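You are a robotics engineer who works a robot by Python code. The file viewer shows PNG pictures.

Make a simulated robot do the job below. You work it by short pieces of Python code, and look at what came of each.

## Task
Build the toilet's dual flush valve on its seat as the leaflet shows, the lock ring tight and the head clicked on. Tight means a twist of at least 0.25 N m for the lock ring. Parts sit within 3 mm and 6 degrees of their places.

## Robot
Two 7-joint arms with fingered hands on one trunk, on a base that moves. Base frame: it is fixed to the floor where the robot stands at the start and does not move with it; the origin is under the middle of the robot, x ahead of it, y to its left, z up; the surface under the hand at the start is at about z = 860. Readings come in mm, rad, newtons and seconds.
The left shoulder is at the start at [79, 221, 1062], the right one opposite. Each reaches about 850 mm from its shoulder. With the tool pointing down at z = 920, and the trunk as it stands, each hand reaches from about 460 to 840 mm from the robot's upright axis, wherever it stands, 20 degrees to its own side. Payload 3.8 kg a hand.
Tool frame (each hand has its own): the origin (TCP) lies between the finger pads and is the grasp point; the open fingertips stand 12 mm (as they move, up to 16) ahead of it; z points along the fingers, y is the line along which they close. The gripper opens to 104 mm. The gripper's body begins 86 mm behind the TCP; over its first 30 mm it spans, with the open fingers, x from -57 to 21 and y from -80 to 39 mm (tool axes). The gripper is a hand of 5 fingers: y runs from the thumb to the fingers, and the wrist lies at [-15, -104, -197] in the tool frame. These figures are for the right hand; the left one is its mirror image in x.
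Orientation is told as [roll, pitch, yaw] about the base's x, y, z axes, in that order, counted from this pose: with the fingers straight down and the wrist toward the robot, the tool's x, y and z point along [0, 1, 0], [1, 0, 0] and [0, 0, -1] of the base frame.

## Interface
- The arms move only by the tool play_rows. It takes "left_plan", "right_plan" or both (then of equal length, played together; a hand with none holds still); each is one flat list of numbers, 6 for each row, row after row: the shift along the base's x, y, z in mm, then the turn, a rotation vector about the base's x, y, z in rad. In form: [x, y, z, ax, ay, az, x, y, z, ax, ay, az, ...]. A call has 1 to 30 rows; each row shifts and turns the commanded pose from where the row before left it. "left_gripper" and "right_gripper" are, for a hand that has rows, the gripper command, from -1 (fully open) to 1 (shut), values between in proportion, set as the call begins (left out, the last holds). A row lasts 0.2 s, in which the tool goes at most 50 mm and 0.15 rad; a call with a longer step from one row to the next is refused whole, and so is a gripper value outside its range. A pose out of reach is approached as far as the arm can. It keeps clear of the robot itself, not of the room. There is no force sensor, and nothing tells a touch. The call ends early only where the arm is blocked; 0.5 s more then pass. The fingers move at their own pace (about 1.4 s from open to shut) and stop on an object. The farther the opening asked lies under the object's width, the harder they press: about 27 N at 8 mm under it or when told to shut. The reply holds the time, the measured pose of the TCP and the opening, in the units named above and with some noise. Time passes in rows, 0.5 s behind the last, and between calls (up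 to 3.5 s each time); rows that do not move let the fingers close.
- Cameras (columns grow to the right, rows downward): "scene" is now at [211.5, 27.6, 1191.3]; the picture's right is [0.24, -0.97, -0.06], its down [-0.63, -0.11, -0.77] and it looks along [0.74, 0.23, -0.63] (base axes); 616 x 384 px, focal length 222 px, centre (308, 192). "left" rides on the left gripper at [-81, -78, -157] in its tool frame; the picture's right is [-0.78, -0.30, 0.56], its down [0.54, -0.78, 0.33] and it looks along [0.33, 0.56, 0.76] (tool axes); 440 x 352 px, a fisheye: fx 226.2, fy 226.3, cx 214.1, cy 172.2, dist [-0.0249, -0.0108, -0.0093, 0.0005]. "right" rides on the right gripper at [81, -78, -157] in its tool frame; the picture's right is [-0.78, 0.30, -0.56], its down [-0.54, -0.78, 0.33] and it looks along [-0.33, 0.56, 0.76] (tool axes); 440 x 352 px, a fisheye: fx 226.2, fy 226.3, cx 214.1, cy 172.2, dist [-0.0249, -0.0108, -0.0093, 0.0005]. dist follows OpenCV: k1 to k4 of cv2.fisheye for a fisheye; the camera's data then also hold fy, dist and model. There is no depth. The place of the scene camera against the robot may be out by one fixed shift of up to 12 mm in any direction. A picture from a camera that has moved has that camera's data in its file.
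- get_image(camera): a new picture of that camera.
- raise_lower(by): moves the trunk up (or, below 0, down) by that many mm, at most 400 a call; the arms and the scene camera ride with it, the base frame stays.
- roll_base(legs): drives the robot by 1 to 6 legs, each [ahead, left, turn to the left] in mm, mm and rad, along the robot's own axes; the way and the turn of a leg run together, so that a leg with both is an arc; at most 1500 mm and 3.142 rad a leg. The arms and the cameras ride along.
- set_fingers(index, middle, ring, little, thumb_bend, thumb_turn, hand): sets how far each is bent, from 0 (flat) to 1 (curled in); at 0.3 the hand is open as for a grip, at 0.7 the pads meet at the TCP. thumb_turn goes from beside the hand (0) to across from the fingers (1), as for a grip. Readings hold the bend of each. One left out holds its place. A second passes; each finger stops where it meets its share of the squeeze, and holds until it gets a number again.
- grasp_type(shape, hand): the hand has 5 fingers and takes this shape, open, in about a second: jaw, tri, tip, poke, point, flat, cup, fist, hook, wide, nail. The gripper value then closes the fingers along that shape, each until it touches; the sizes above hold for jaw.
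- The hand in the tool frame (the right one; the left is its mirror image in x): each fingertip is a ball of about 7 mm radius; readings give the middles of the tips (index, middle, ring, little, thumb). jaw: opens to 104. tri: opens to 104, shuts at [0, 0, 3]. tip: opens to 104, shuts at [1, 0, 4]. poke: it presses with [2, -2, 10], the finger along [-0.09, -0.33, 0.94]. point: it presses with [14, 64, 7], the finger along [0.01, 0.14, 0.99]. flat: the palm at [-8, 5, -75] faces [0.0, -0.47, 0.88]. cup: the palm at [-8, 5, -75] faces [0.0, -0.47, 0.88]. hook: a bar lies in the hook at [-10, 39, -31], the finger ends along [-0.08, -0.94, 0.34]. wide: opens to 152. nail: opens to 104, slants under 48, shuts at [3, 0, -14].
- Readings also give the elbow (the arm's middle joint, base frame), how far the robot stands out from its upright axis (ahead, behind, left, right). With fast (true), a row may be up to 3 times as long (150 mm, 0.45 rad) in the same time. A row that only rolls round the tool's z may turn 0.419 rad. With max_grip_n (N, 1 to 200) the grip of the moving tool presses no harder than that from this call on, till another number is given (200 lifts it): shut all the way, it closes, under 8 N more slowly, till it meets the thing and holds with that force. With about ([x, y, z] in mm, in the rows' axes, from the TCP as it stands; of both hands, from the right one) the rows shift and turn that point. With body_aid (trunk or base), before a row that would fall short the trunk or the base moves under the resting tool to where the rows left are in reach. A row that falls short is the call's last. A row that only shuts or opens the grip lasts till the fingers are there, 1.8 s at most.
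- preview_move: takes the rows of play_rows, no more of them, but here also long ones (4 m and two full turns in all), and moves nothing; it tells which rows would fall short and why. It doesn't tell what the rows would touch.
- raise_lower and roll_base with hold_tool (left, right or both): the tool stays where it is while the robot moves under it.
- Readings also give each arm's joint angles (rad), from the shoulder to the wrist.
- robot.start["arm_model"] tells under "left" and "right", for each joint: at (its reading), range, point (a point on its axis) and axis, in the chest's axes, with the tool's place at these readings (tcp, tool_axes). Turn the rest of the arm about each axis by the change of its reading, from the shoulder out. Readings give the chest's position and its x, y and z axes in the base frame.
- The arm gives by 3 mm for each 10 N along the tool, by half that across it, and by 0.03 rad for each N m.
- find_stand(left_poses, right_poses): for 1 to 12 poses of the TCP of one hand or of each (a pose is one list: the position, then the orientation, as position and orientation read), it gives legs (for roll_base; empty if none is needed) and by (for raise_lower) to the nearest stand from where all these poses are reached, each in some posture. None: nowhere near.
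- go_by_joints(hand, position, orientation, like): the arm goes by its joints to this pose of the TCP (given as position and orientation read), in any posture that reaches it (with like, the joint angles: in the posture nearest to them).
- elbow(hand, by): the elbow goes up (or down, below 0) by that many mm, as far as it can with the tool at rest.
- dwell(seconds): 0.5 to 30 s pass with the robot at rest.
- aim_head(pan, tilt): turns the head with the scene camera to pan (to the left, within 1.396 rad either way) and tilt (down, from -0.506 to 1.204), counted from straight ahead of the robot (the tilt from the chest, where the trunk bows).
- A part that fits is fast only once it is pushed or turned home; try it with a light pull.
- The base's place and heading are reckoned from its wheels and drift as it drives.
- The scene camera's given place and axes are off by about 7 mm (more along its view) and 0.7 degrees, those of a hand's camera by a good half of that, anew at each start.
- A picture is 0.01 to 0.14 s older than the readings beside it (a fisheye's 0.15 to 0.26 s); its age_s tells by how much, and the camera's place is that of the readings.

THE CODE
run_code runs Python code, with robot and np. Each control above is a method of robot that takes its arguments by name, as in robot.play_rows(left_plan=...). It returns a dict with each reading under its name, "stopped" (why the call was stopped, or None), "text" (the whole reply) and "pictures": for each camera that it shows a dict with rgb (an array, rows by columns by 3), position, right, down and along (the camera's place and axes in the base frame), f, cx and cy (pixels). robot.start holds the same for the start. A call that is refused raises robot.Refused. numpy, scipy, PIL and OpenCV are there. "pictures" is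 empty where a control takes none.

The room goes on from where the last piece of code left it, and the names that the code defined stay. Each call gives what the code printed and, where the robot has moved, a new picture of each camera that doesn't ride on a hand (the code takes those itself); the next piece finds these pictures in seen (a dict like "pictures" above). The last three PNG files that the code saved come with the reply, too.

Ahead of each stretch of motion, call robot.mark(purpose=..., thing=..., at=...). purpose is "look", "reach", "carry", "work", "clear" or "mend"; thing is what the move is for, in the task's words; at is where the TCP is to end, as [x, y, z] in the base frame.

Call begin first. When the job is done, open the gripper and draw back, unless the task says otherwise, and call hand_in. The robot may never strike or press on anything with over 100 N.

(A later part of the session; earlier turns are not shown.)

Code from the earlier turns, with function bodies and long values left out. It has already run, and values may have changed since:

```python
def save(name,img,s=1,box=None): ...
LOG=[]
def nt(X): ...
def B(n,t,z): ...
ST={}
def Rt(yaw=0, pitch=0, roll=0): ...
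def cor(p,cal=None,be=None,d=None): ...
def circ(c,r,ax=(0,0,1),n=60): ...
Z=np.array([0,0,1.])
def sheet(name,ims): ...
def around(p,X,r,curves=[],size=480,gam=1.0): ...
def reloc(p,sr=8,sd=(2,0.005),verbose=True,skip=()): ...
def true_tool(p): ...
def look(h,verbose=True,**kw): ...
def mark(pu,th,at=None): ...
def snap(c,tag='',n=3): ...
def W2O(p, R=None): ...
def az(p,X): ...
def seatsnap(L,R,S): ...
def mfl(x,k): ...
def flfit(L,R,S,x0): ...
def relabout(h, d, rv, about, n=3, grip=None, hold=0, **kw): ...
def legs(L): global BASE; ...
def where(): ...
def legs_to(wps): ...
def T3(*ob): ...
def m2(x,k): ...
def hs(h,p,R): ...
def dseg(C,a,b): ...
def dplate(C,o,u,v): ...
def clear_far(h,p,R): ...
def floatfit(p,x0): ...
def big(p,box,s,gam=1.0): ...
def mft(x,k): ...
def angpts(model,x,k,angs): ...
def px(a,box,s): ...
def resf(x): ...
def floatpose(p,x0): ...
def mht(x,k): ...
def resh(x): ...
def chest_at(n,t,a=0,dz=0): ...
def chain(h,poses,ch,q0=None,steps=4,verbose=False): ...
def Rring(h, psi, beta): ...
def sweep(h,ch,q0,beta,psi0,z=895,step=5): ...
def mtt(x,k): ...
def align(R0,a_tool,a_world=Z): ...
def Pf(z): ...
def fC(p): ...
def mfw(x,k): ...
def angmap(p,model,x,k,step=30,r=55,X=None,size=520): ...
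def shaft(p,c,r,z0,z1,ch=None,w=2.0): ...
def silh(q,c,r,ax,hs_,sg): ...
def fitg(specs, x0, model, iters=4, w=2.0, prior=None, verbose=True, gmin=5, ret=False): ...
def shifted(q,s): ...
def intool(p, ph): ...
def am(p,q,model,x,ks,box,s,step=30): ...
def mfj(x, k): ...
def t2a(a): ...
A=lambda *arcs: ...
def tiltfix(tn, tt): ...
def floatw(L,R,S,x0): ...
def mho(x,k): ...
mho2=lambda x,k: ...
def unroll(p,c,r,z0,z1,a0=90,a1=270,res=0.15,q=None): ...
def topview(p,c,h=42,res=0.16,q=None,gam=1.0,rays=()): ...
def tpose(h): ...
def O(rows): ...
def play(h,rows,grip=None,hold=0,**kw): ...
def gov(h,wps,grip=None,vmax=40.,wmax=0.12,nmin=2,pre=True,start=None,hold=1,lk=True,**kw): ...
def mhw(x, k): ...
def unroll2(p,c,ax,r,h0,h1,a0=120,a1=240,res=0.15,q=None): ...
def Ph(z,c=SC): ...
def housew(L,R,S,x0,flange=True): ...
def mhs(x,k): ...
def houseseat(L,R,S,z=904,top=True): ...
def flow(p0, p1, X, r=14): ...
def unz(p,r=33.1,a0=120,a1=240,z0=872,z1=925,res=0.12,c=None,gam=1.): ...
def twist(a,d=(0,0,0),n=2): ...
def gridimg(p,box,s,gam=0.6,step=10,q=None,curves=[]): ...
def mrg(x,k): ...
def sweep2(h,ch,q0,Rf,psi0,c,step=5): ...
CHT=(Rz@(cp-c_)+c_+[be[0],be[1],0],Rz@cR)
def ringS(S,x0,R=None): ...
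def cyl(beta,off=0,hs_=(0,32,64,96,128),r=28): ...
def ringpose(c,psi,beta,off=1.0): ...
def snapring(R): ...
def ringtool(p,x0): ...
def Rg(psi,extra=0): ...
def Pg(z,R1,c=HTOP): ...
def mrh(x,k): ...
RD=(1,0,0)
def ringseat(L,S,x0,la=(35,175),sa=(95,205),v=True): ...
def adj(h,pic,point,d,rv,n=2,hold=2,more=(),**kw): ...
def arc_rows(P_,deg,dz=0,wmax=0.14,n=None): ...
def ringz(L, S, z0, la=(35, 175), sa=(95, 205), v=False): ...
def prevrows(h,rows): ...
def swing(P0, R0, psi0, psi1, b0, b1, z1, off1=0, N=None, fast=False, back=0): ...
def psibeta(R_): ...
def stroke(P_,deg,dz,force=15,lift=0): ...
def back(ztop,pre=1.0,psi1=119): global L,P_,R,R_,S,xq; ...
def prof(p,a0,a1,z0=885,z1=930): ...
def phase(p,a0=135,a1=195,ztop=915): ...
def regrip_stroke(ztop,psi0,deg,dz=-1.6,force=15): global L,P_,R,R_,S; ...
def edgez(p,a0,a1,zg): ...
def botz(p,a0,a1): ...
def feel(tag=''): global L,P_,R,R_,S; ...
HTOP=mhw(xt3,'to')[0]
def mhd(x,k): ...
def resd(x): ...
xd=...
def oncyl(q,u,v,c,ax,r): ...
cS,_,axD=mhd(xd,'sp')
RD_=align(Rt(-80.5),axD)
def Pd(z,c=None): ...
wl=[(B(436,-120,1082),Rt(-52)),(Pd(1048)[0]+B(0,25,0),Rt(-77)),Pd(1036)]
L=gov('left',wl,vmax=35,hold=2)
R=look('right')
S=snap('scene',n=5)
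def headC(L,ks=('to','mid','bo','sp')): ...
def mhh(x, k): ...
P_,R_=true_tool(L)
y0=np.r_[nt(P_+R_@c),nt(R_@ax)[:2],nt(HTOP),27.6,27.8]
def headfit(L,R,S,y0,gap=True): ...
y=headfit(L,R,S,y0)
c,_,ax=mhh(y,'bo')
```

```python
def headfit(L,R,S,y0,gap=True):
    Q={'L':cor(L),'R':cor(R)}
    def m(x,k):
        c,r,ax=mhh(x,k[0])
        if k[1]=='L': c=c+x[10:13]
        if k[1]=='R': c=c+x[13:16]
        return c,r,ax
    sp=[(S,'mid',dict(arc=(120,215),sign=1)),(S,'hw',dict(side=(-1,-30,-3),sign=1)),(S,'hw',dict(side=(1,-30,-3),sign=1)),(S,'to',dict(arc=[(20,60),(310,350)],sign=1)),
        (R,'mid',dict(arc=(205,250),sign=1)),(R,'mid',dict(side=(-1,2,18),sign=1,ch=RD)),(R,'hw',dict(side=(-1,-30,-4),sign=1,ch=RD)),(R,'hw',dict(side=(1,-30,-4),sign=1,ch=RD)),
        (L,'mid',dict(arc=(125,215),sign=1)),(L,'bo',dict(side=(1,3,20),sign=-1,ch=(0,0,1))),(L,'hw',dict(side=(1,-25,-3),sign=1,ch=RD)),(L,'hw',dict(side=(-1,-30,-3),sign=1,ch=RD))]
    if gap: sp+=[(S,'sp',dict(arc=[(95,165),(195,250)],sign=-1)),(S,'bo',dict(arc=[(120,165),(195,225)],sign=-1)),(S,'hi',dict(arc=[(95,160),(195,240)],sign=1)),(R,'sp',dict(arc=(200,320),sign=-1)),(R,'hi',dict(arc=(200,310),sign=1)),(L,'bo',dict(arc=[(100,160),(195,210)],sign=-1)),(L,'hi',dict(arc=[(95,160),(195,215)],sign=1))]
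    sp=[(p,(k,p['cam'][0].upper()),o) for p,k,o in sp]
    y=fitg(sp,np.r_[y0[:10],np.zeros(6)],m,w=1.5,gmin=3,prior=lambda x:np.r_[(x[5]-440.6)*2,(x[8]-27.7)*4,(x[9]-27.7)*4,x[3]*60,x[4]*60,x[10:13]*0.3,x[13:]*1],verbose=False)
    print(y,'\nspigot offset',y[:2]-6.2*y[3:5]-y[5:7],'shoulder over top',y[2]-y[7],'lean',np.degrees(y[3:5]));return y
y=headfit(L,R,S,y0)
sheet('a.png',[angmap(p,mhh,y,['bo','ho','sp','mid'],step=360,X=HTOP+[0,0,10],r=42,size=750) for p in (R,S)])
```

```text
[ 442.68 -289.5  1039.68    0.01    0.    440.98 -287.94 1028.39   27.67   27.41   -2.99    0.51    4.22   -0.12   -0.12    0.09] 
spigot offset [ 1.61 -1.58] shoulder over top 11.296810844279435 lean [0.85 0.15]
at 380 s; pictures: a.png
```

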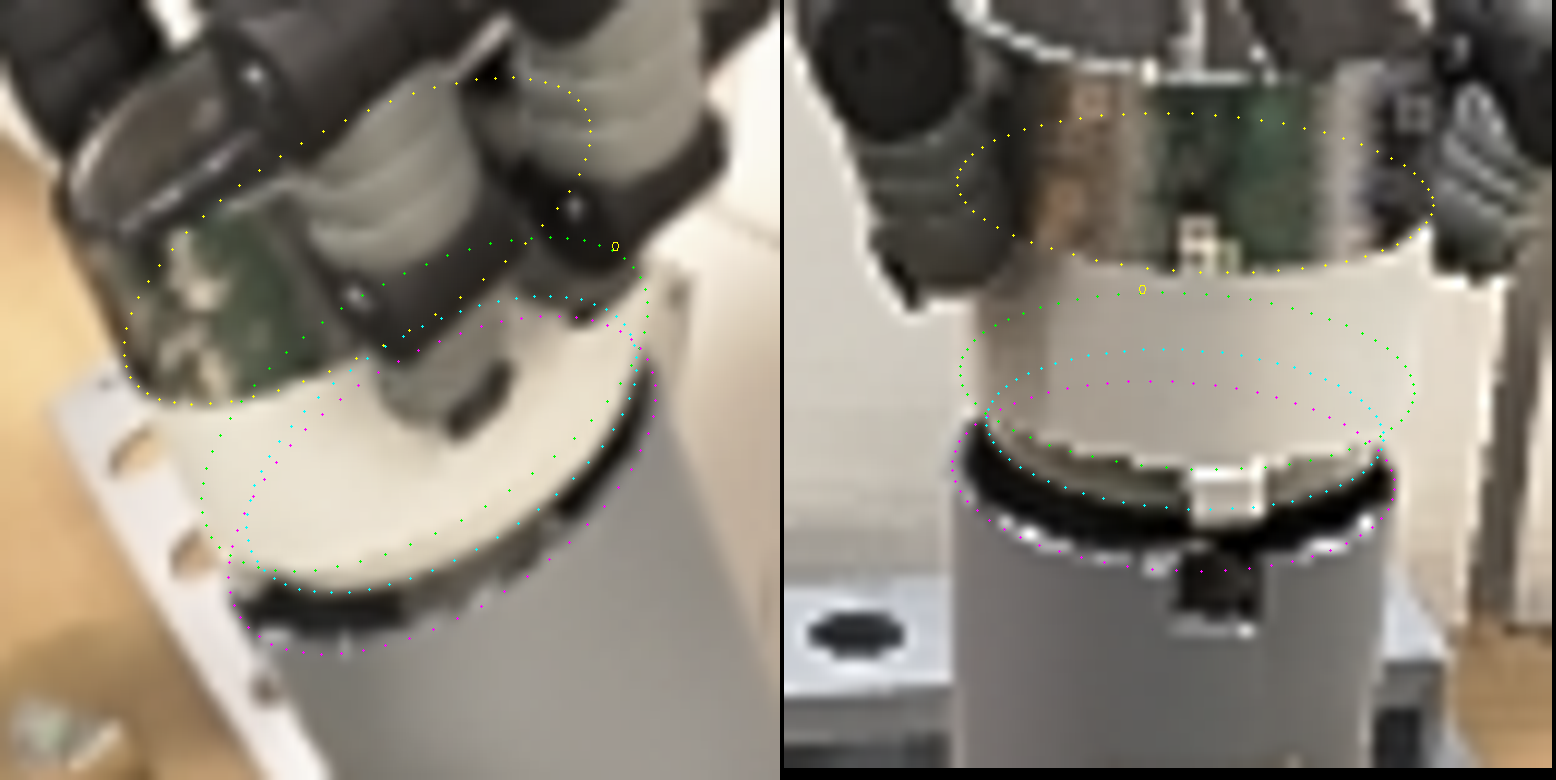

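```python
save(L['rgb'],'L.png') if False else None
from PIL import Image
for k,p in (('L',L),('R',R),('S',S)):
    Image.fromarray(p['rgb']).resize((p['rgb'].shape[1]*2,p['rgb'].shape[0]*2),Image.LANCZOS).save(k+'.png')
```

```text
at 380 s; pictures: L.png, R.png, S.png
```

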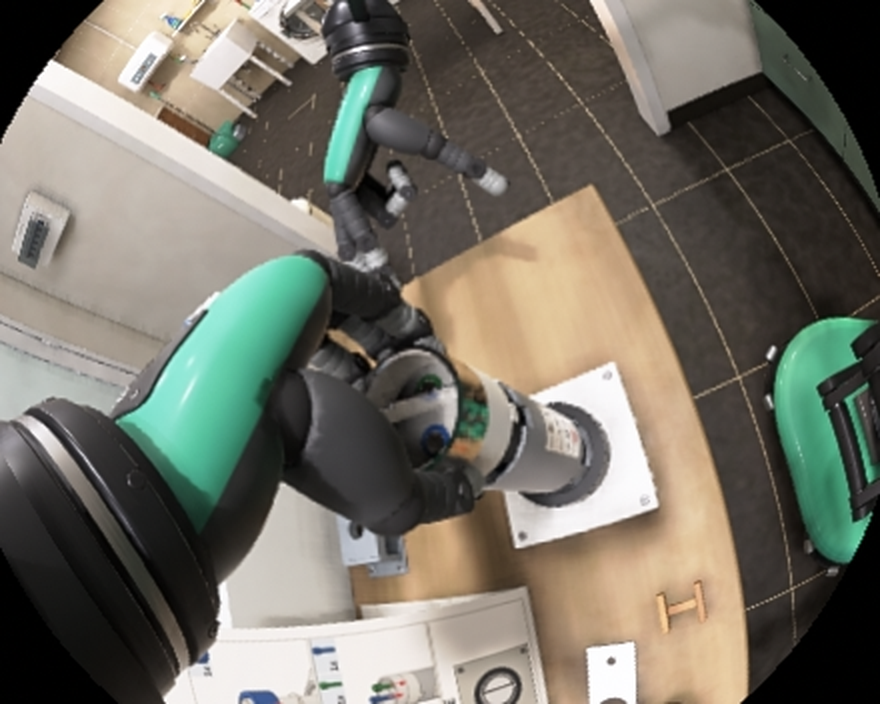

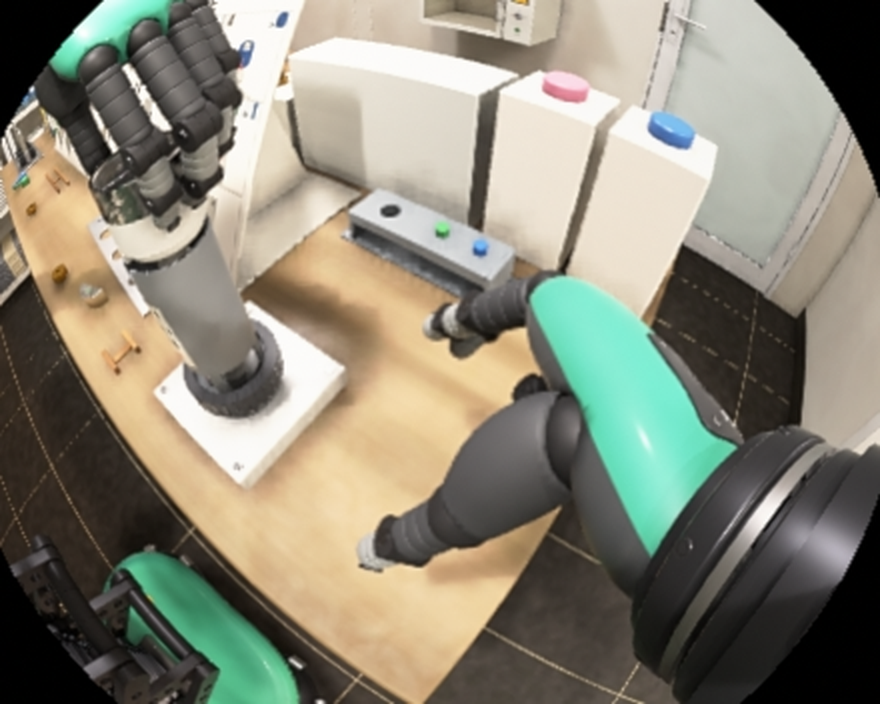

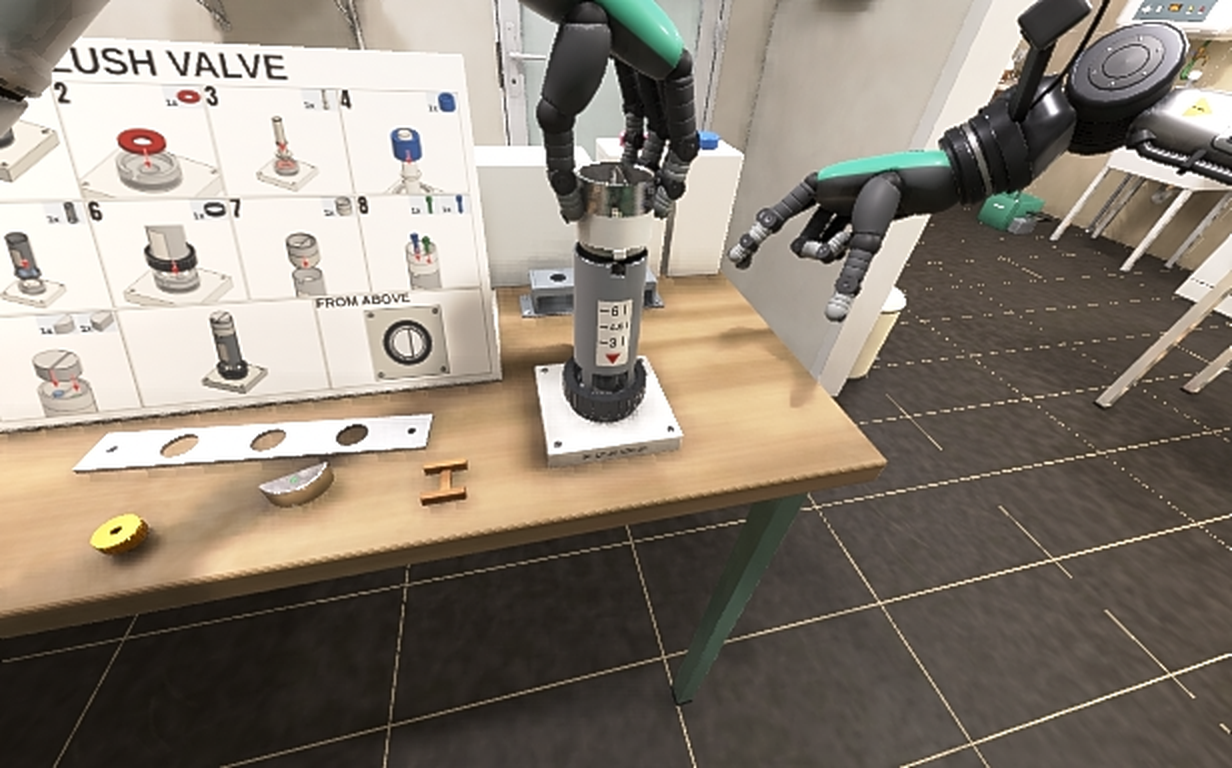

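```python
mark('carry','head',B(436.5,-286.5,1053))
ax=B(y[3],y[4],1);ax/=np.linalg.norm(ax)
pt=B(*y[:3])-6.2*ax
off=y[:2]-6.2*y[3:5]-y[5:7]
rv=np.cross(ax,Z)
print(nt(rv),off)
adj('left',L,pt,B(-off[0],-off[1],-3.5),rv,n=2,hold=2)
L=look('left');R=look('right');S=snap('scene',n=6);reloc(S)
y0=y.copy();y0[:3]+=[-off[0],-off[1],-3.5];y0[3:5]=0
y=headfit(L,R,S,y0)
sheet('a.png',[around(p,B(440.8,-287.5,1035),45) for p in (S,L,R)])
```

```text
[ 0.   -0.01  0.  ] [ 1.61 -1.58]
reloc 326 left 5 / 5 med 0.15 d ntz [ 0.05 -1.27 -1.07] mrad [-0.09 -2.09  1.53]
  true left [ 435.93 -286.49 1061.49] rpy [  2.11   0.31 -80.41]
reloc 327 right 3 / 3 med 0.11 d ntz [ 0.31 -0.44 -0.19] mrad [0.84 1.6  0.87]
  true right [ 450.42 -453.37  988.36] rpy [34.98 -0.22 17.78]
reloc 328 scene 21 / 21 med 0.06 d ntz [-0.28  0.86 -0.1 ] mrad [0.4  0.16 0.33]
[ 443.18 -288.42 1035.96    0.01    0.01  442.81 -288.42 1027.     27.7    27.48   -2.99   -0.91   -0.44   -2.11   -0.53    1.26] 
spigot offset [ 0.32 -0.03] shoulder over top 8.962483253246546 lean [0.43 0.3 ]
at 381 s; pictures: scene, a.png
```

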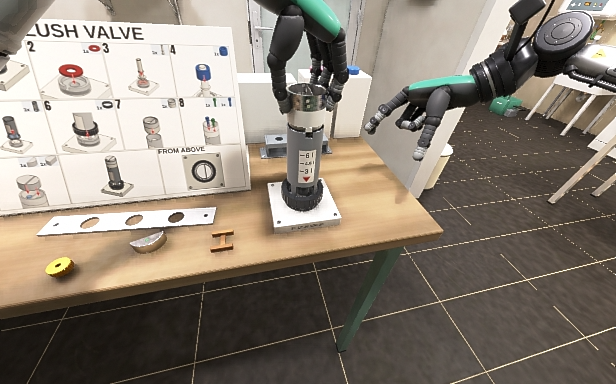

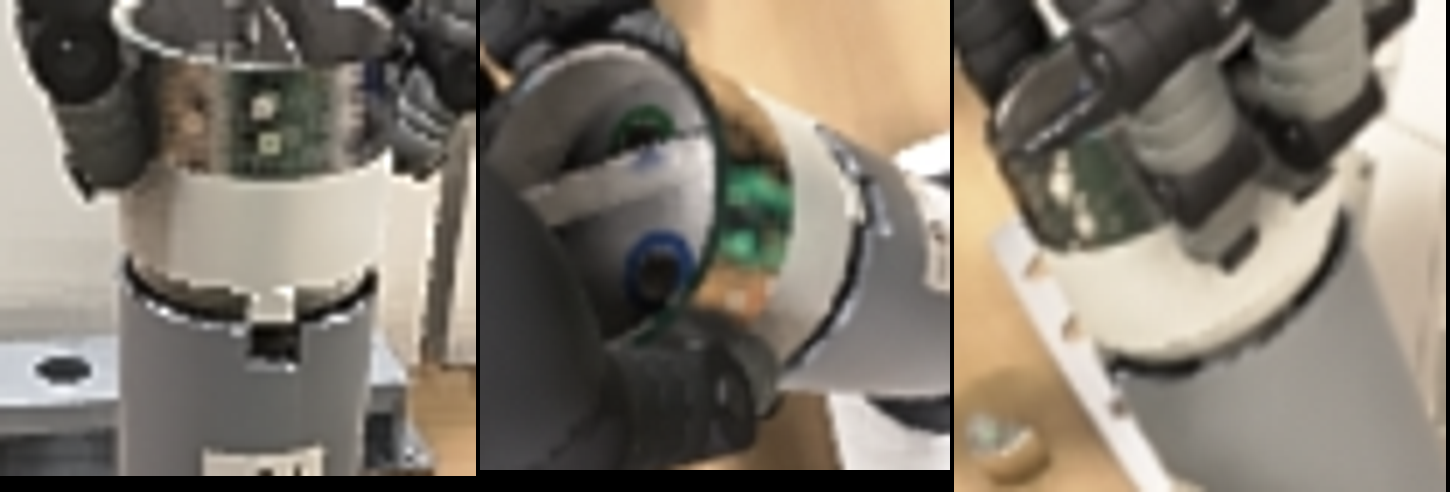

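```python
c=B(*y[5:8])
sheet('a.png',[unroll2(S,c,Z,27.3,-14,14,140,220,0.06)])
sheet('b.png',[unroll2(L,c+y[10:13],Z,27.3,-20,20,140,220,0.06)])
```

```text
at 381 s; pictures: a.png, b.png
```

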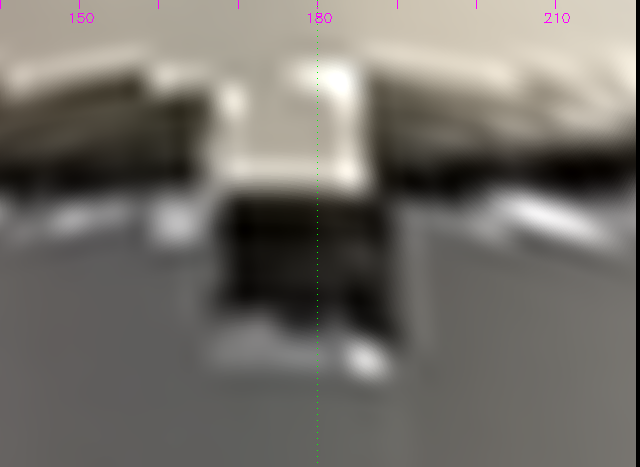

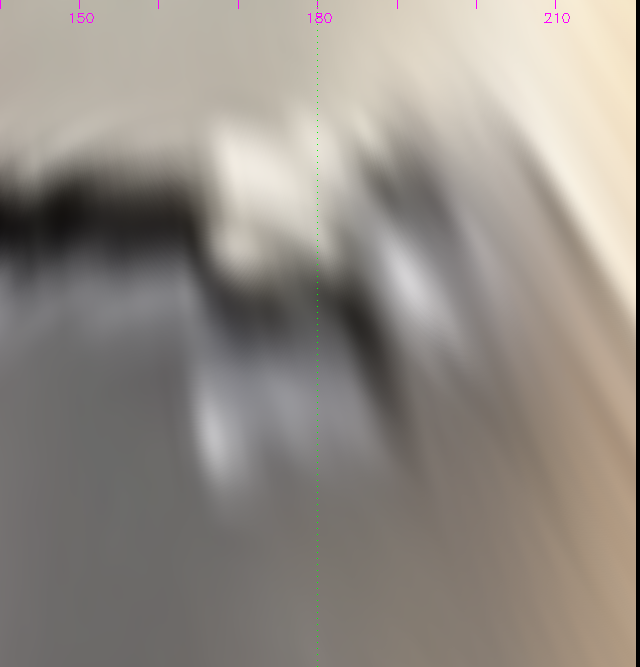

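```python
ax=B(y[3],y[4],1);ax/=np.linalg.norm(ax)
pt=B(440.8,-287.5,1031)
off=y[:2]-6.2*y[3:5]-y[5:7]
rv=np.cross(ax,Z)*0.6+np.radians(1.8)*Z
adj('left',L,pt,B(-off[0]*0.7,-off[1],-1.0),rv,n=1,hold=2,more=[(0,0,-2),(0,0,-2),(0,0,-2)])
L=look('left');R=look('right');S=snap('scene',n=6);reloc(S)
y0=y.copy();y0[:3]+=[-off[0],-off[1],-7];y0[3:5]=0
y=headfit(L,R,S,y0,gap=False)
sheet('a.png',[around(p,B(440.8,-287.5,1035),45) for p in (S,L,R)])
print(ST['left_opening'])
```

```text
reloc 329 left 7 / 8 med 0.13 d ntz [ 0.48 -0.1  -1.19] mrad [1.72 0.31 2.54]
  true left [ 437.48 -286.45 1057.19] rpy [  2.52   0.47 -78.7 ]
reloc 330 right 3 / 3 med 0.07 d ntz [ 0.   -0.16 -0.19] mrad [ 0.47  1.15 -0.03]
  true right [ 450.32 -453.27  988.26] rpy [34.95 -0.24 17.73]
reloc 331 scene 21 / 21 med 0.07 d ntz [-0.4   0.95 -0.23] mrad [ 0.23 -0.15 -0.07]
[ 442.45 -287.96 1029.39    0.02    0.02  440.69 -287.32 1047.37   27.81   26.89   -0.42   -0.86    3.96   -0.01   -5.31   -1.99] 
spigot offset [ 1.62 -0.77] shoulder over top -17.98183736404758 lean [1.33 1.16]
45.4
at 383 s; pictures: scene, a.png
```

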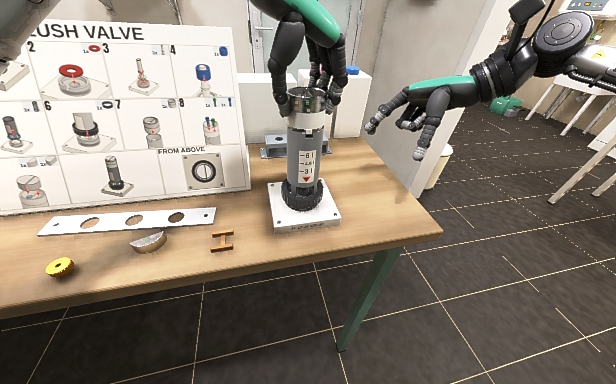

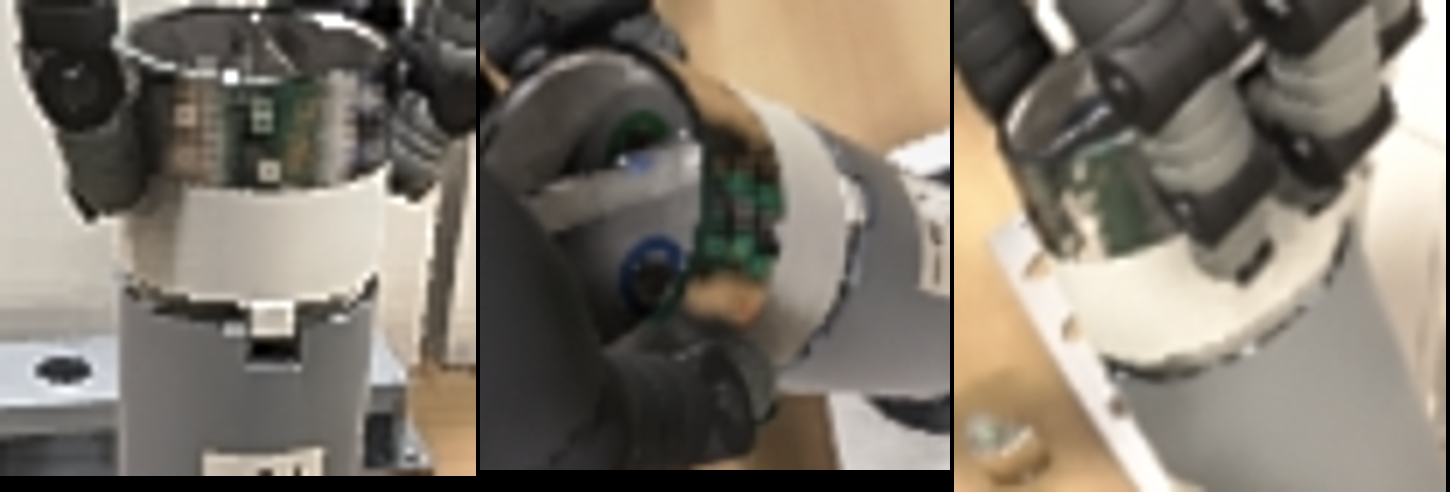

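```python
y0=np.r_[441.5,-287.5,1033.3,0.015,0.01,440.8,-287.5,1028.65,27.7,27.7]
y=headfit(L,R,S,y0,gap=True)
c=B(440.8,-287.5,1028.65)
sheet('a.png',[unroll2(S,c,Z,27.5,-12,30,90,270,0.08)])
sheet('b.png',[unroll2(R,c,Z,27.5,-12,30,170,330,0.08)])
sheet('c.png',[unroll2(L,c,Z,27.5,-12,30,80,230,0.08)])
print(nt(tpose('left')[0]),ST['left_opening'])
```

```text
[ 442.7  -288.08 1032.81    0.04    0.01  442.5  -288.16 1026.14   27.62   27.57   -3.06    0.27    3.23   -1.9     0.66    0.2 ] 
spigot offset [-0.02  0.02] shoulder over top 6.666753439462582 lean [2.01 0.55]
[ 436.9  -286.89 1058.52] 45.4
at 383 s; pictures: a.png, b.png, c.png
```

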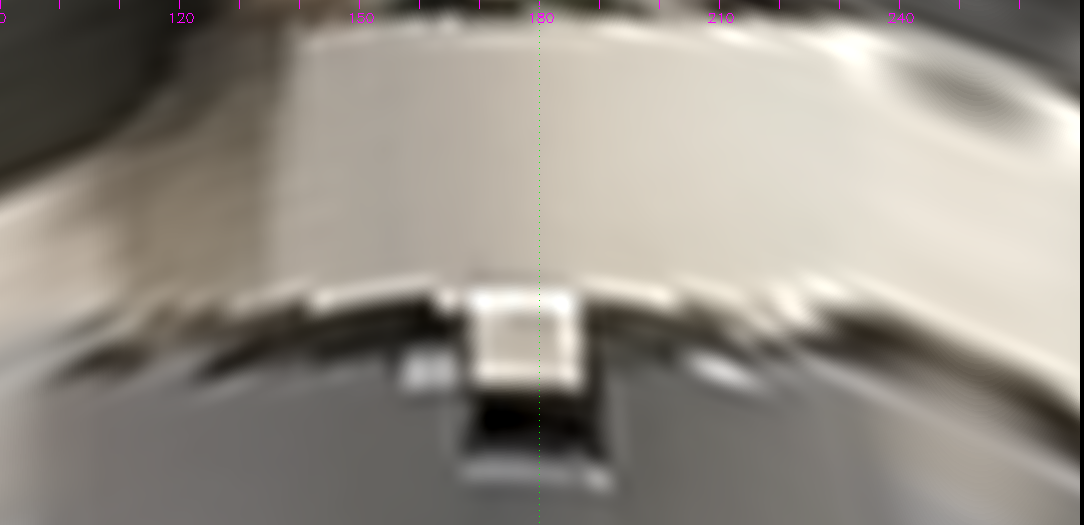

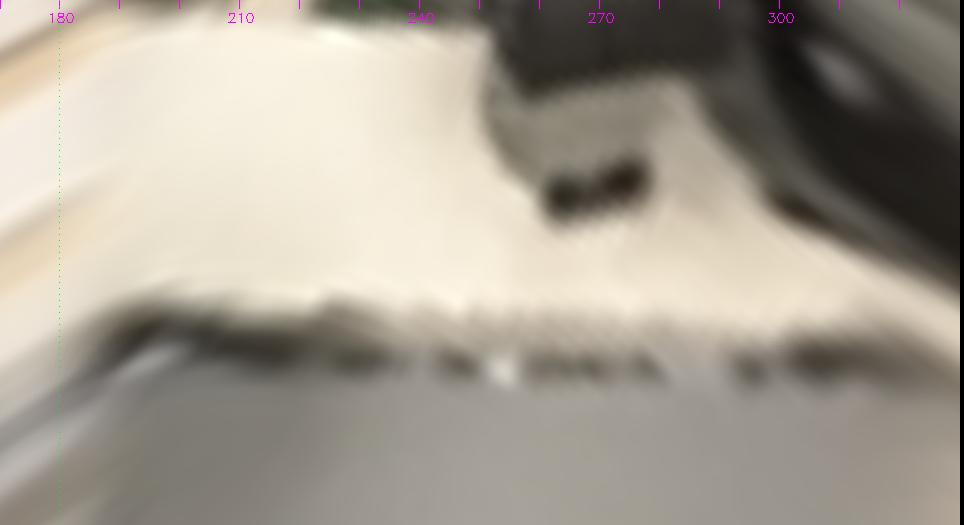

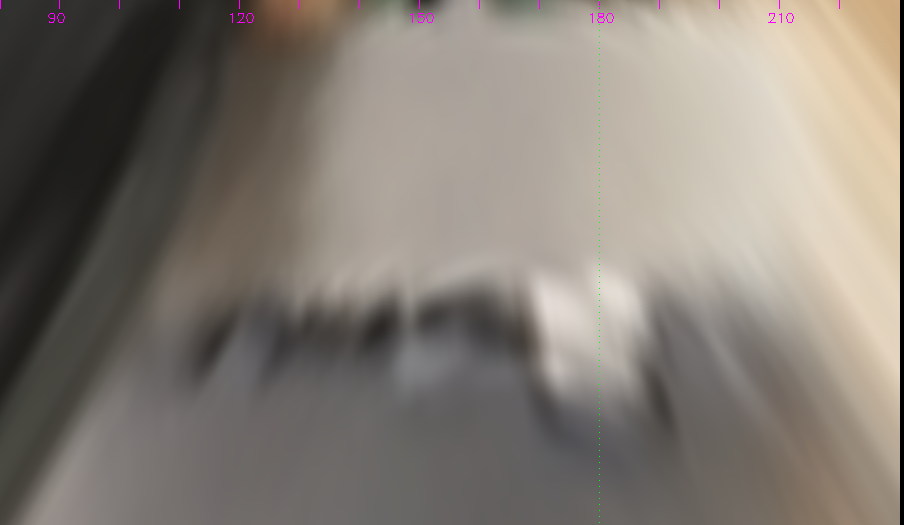

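```python
L0=LOG[326];L1=LOG[329]
box=(165,155,285,265)
sheet('a.png',[big(L0,box,6),big(L1,box,6)])
S0=LOG[328];S1=LOG[331]
box=(275,72,340,145)
sheet('b.png',[big(S0,box,10),big(S1,box,10)])
R0=LOG[327];R1=LOG[330]
box=(35,65,125,160)
sheet('c.png',[big(R0,box,8),big(R1,box,8)])
print(xd)
```

```text
[  3.47   1.83 -17.73   0.02  -0.01  27.96  25.76  19.93  42.22  48.4   24.5 ]
at 383 s; pictures: a.png, b.png, c.png
```

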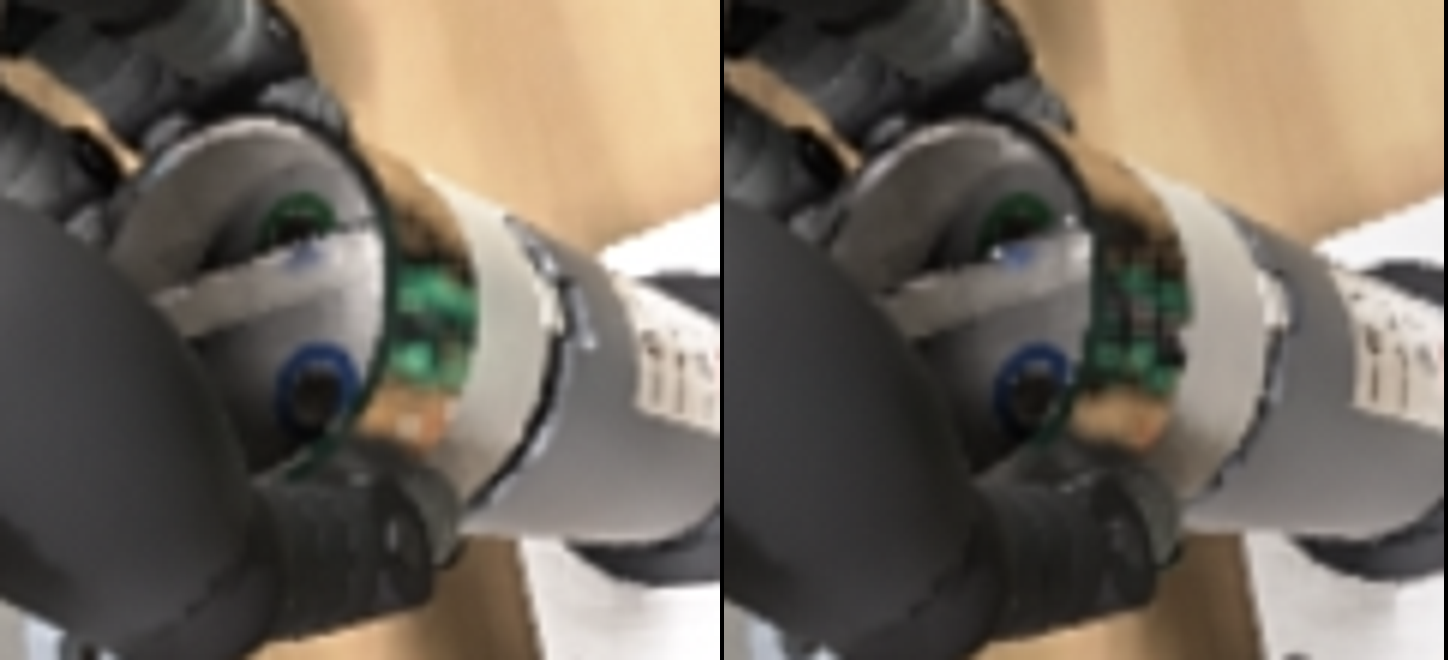

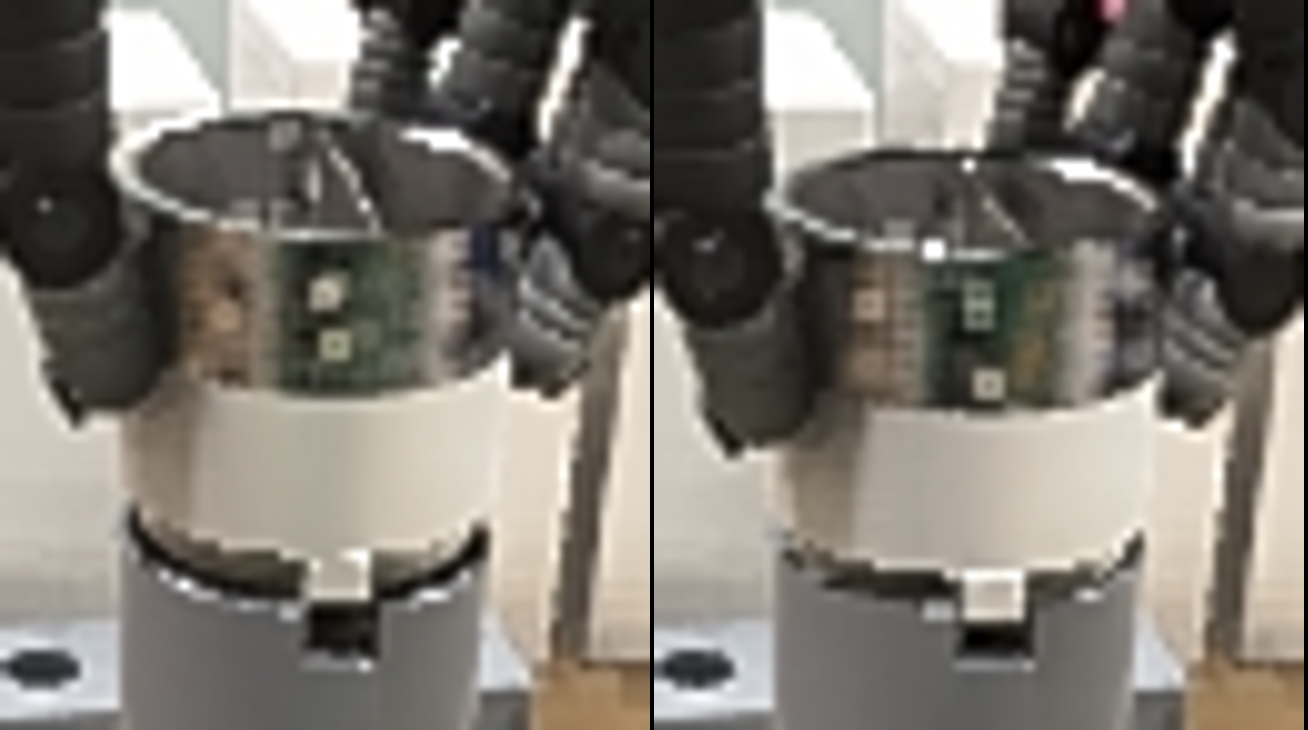

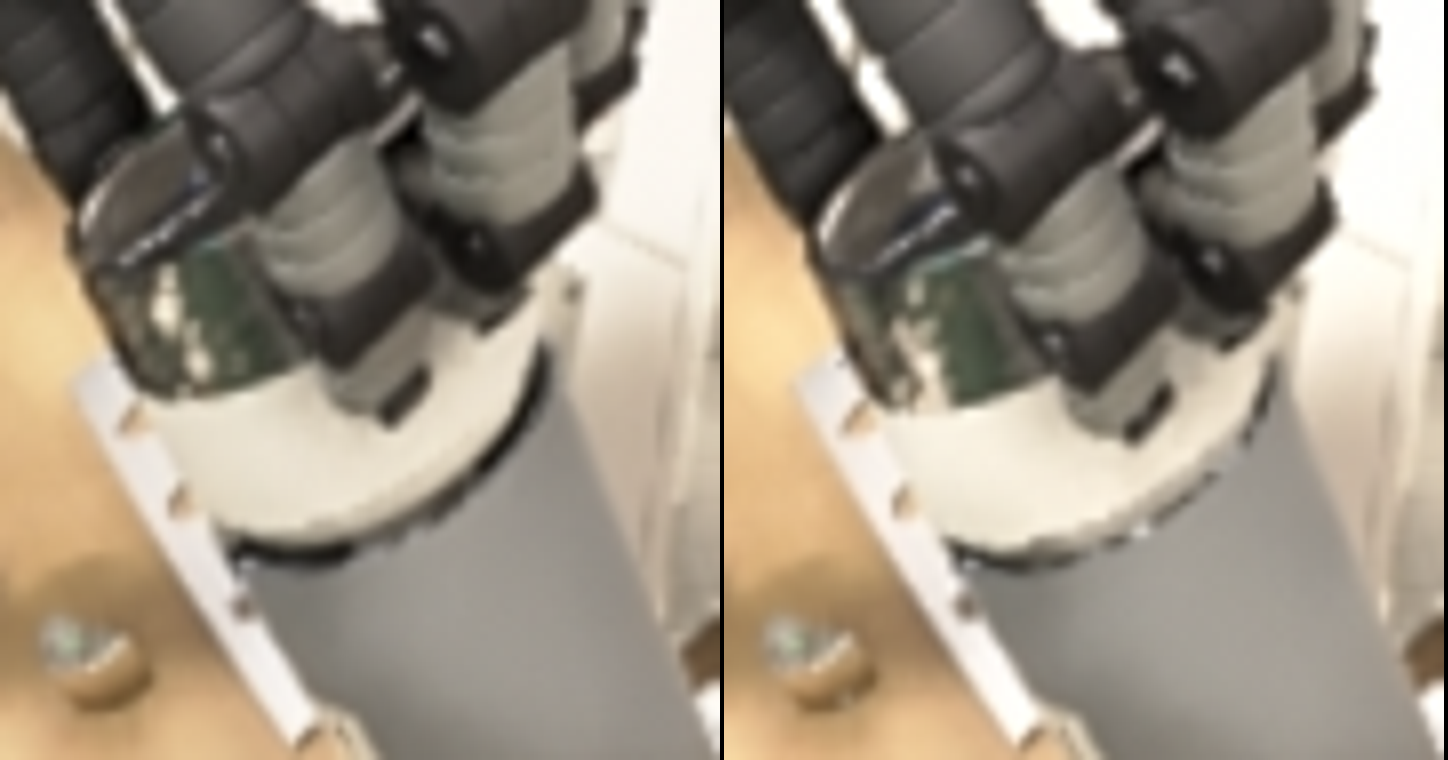

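```python
Lh=snap('left',n=12);reloc(Lh)
Sh=snap('scene',n=12);reloc(Sh)
X=B(440.8-27,-287.5,1028.65)
sheet('a.png',[around(Lh,X,14,size=700),around(Sh,X,14,size=700)])
q=cor(Lh);print(nt(q['position']),nt(cor(Sh)['position']))
```

```text
reloc 332 left 7 / 8 med 0.13 d ntz [ 0.47 -0.21 -1.2 ] mrad [1.95 0.26 2.9 ]
reloc 333 scene 21 / 21 med 0.07 d ntz [-0.4   0.95 -0.22] mrad [ 0.23 -0.14 -0.06]
[ 338.02 -226.74 1213.23] [ 134.74 -210.17 1169.03]
at 383 s; pictures: a.png
```

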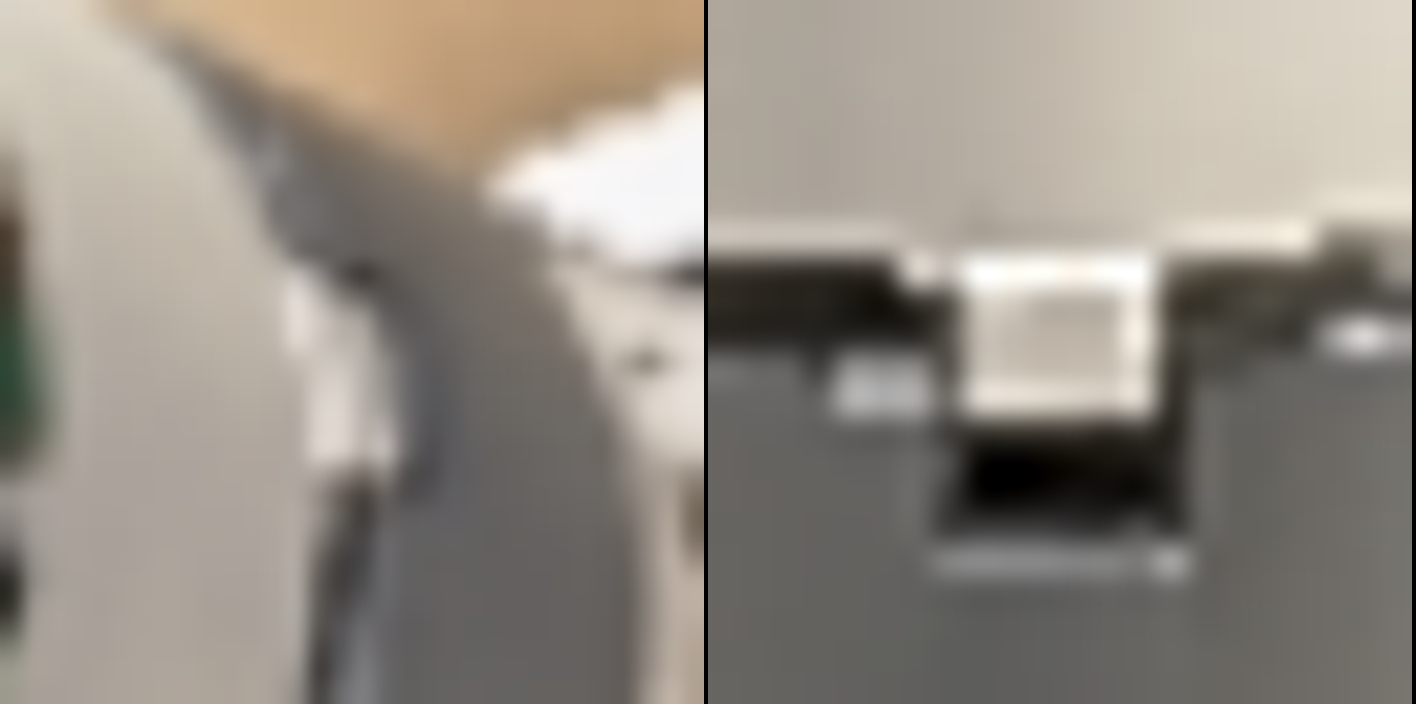

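```python
top=B(*y[:3])+42.2*B(y[3],y[4],1)
sheet('a.png',[topview(Lh,top,32,0.1,rays=(0,90,180,270)),topview(Lh,top-B(0.7,0.2,20),32,0.1,rays=(0,90,180,270))])
sheet('b.png',[topview(Lh,B(440.8-26,-287.5,1028.65),16,0.05,rays=()),topview(Lh,B(440.8-26,-287.5,1028.65-8),16,0.05,rays=())])
c=B(440.8,-287.5,1028.65)
sheet('c.png',[unroll2(Lh,c,Z,27.7,-100,20,140,220,0.12),unroll2(Sh,c,Z,27.7,-100,20,140,220,0.12),unroll2(L0,c,Z,27.7,-100,20,140,220,0.12),unroll2(S0,c,Z,27.7,-100,20,140,220,0.12)])
```

```text
at 383 s; pictures: a.png, b.png, c.png
```

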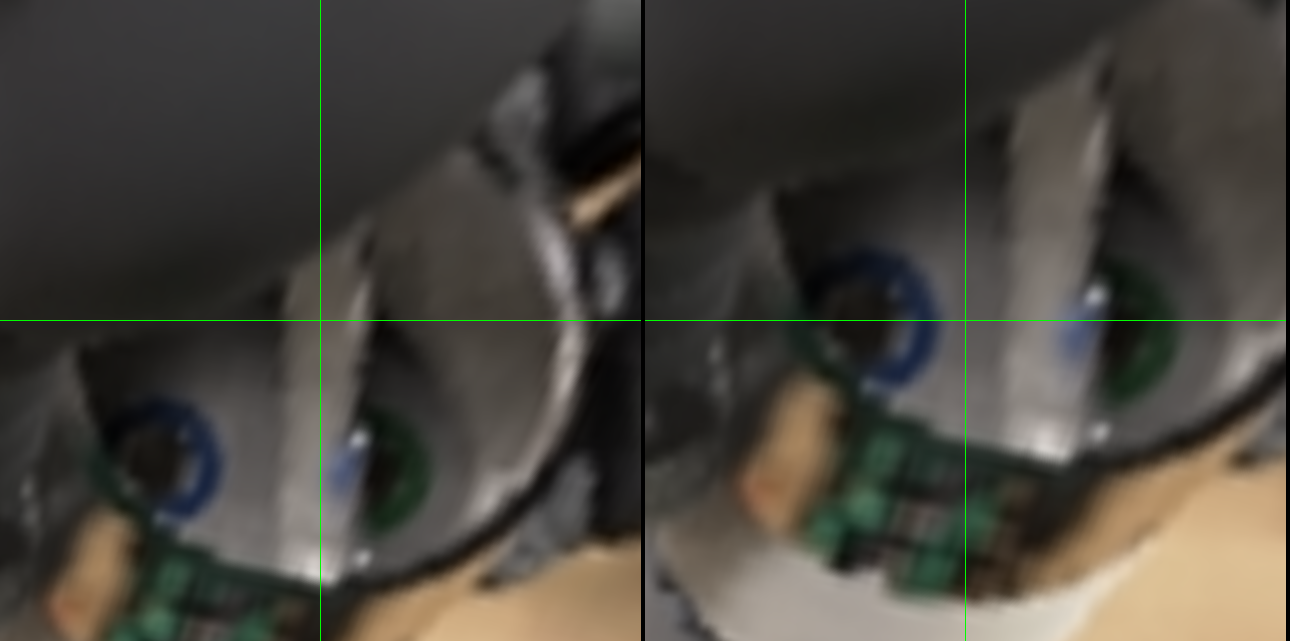

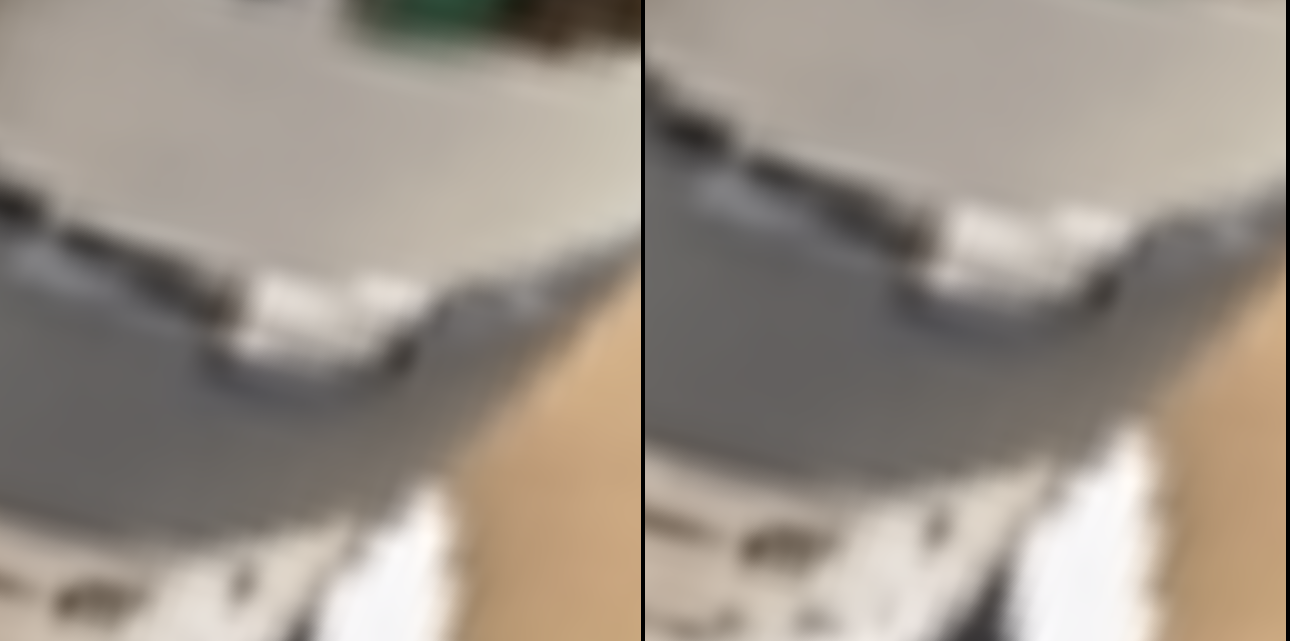

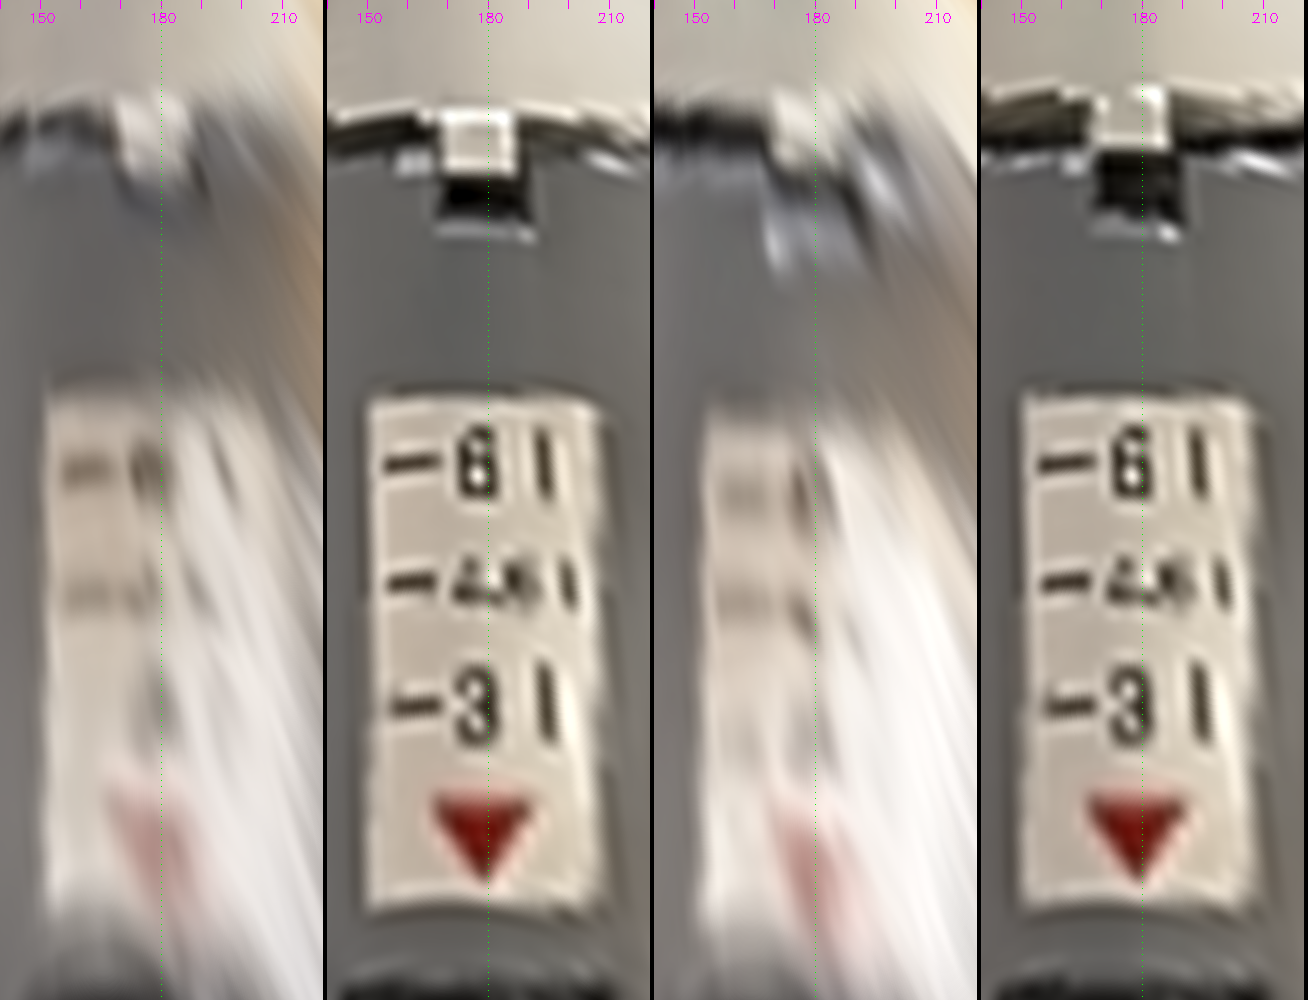

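```python
mark('work','head',B(436,-286.5,1053))
L=Lh
rv=tiltfix(2.2,0.5)+np.radians(0.6)*Z
adj('left',L,B(441,-287.5,1027.5),B(0,0,0),rv,n=3,hold=2)
L=look('left');R=look('right');S=snap('scene',n=6);reloc(S)
print(nt(tpose('left')[0]),ST['left_opening'])
y=headfit(L,R,S,np.r_[441,-287.5,1032.5,0.01,0.0,440.8,-287.5,1028.65,27.7,27.7],gap=False)
sheet('a.png',[big(S,(275,72,340,145),8),big(L,(165,155,285,265),5),big(R,(35,65,125,160),6)])
```

```text
reloc 334 left 7 / 7 med 0.09 d ntz [ 0.79 -0.76 -1.67] mrad [ 0.67  1.19 -1.03]
  true left [ 436.27 -286.23 1056.92] rpy [  4.66   0.47 -78.14]
reloc 335 right 4 / 4 med 0.08 d ntz [ 0.11 -1.48 -0.6 ] mrad [-1.29  2.53 -0.86]
  true right [ 450.12 -453.18  988.85] rpy [34.85 -0.19 17.71]
reloc 336 scene 21 / 21 med 0.05 d ntz [-0.26  0.94 -0.2 ] mrad [ 0.33 -0.    0.23]
[ 435.7  -285.48 1058.76] 45.4
[ 440.25 -287.43 1033.07    0.04    0.    440.67 -287.83 1027.31   27.73   27.55   -1.15    0.06    1.17    0.04   -0.19    0.88] 
spigot offset [-0.68  0.39] shoulder over top 5.759154950660104 lean [2.41 0.16]
at 384 s; pictures: scene, a.png
```

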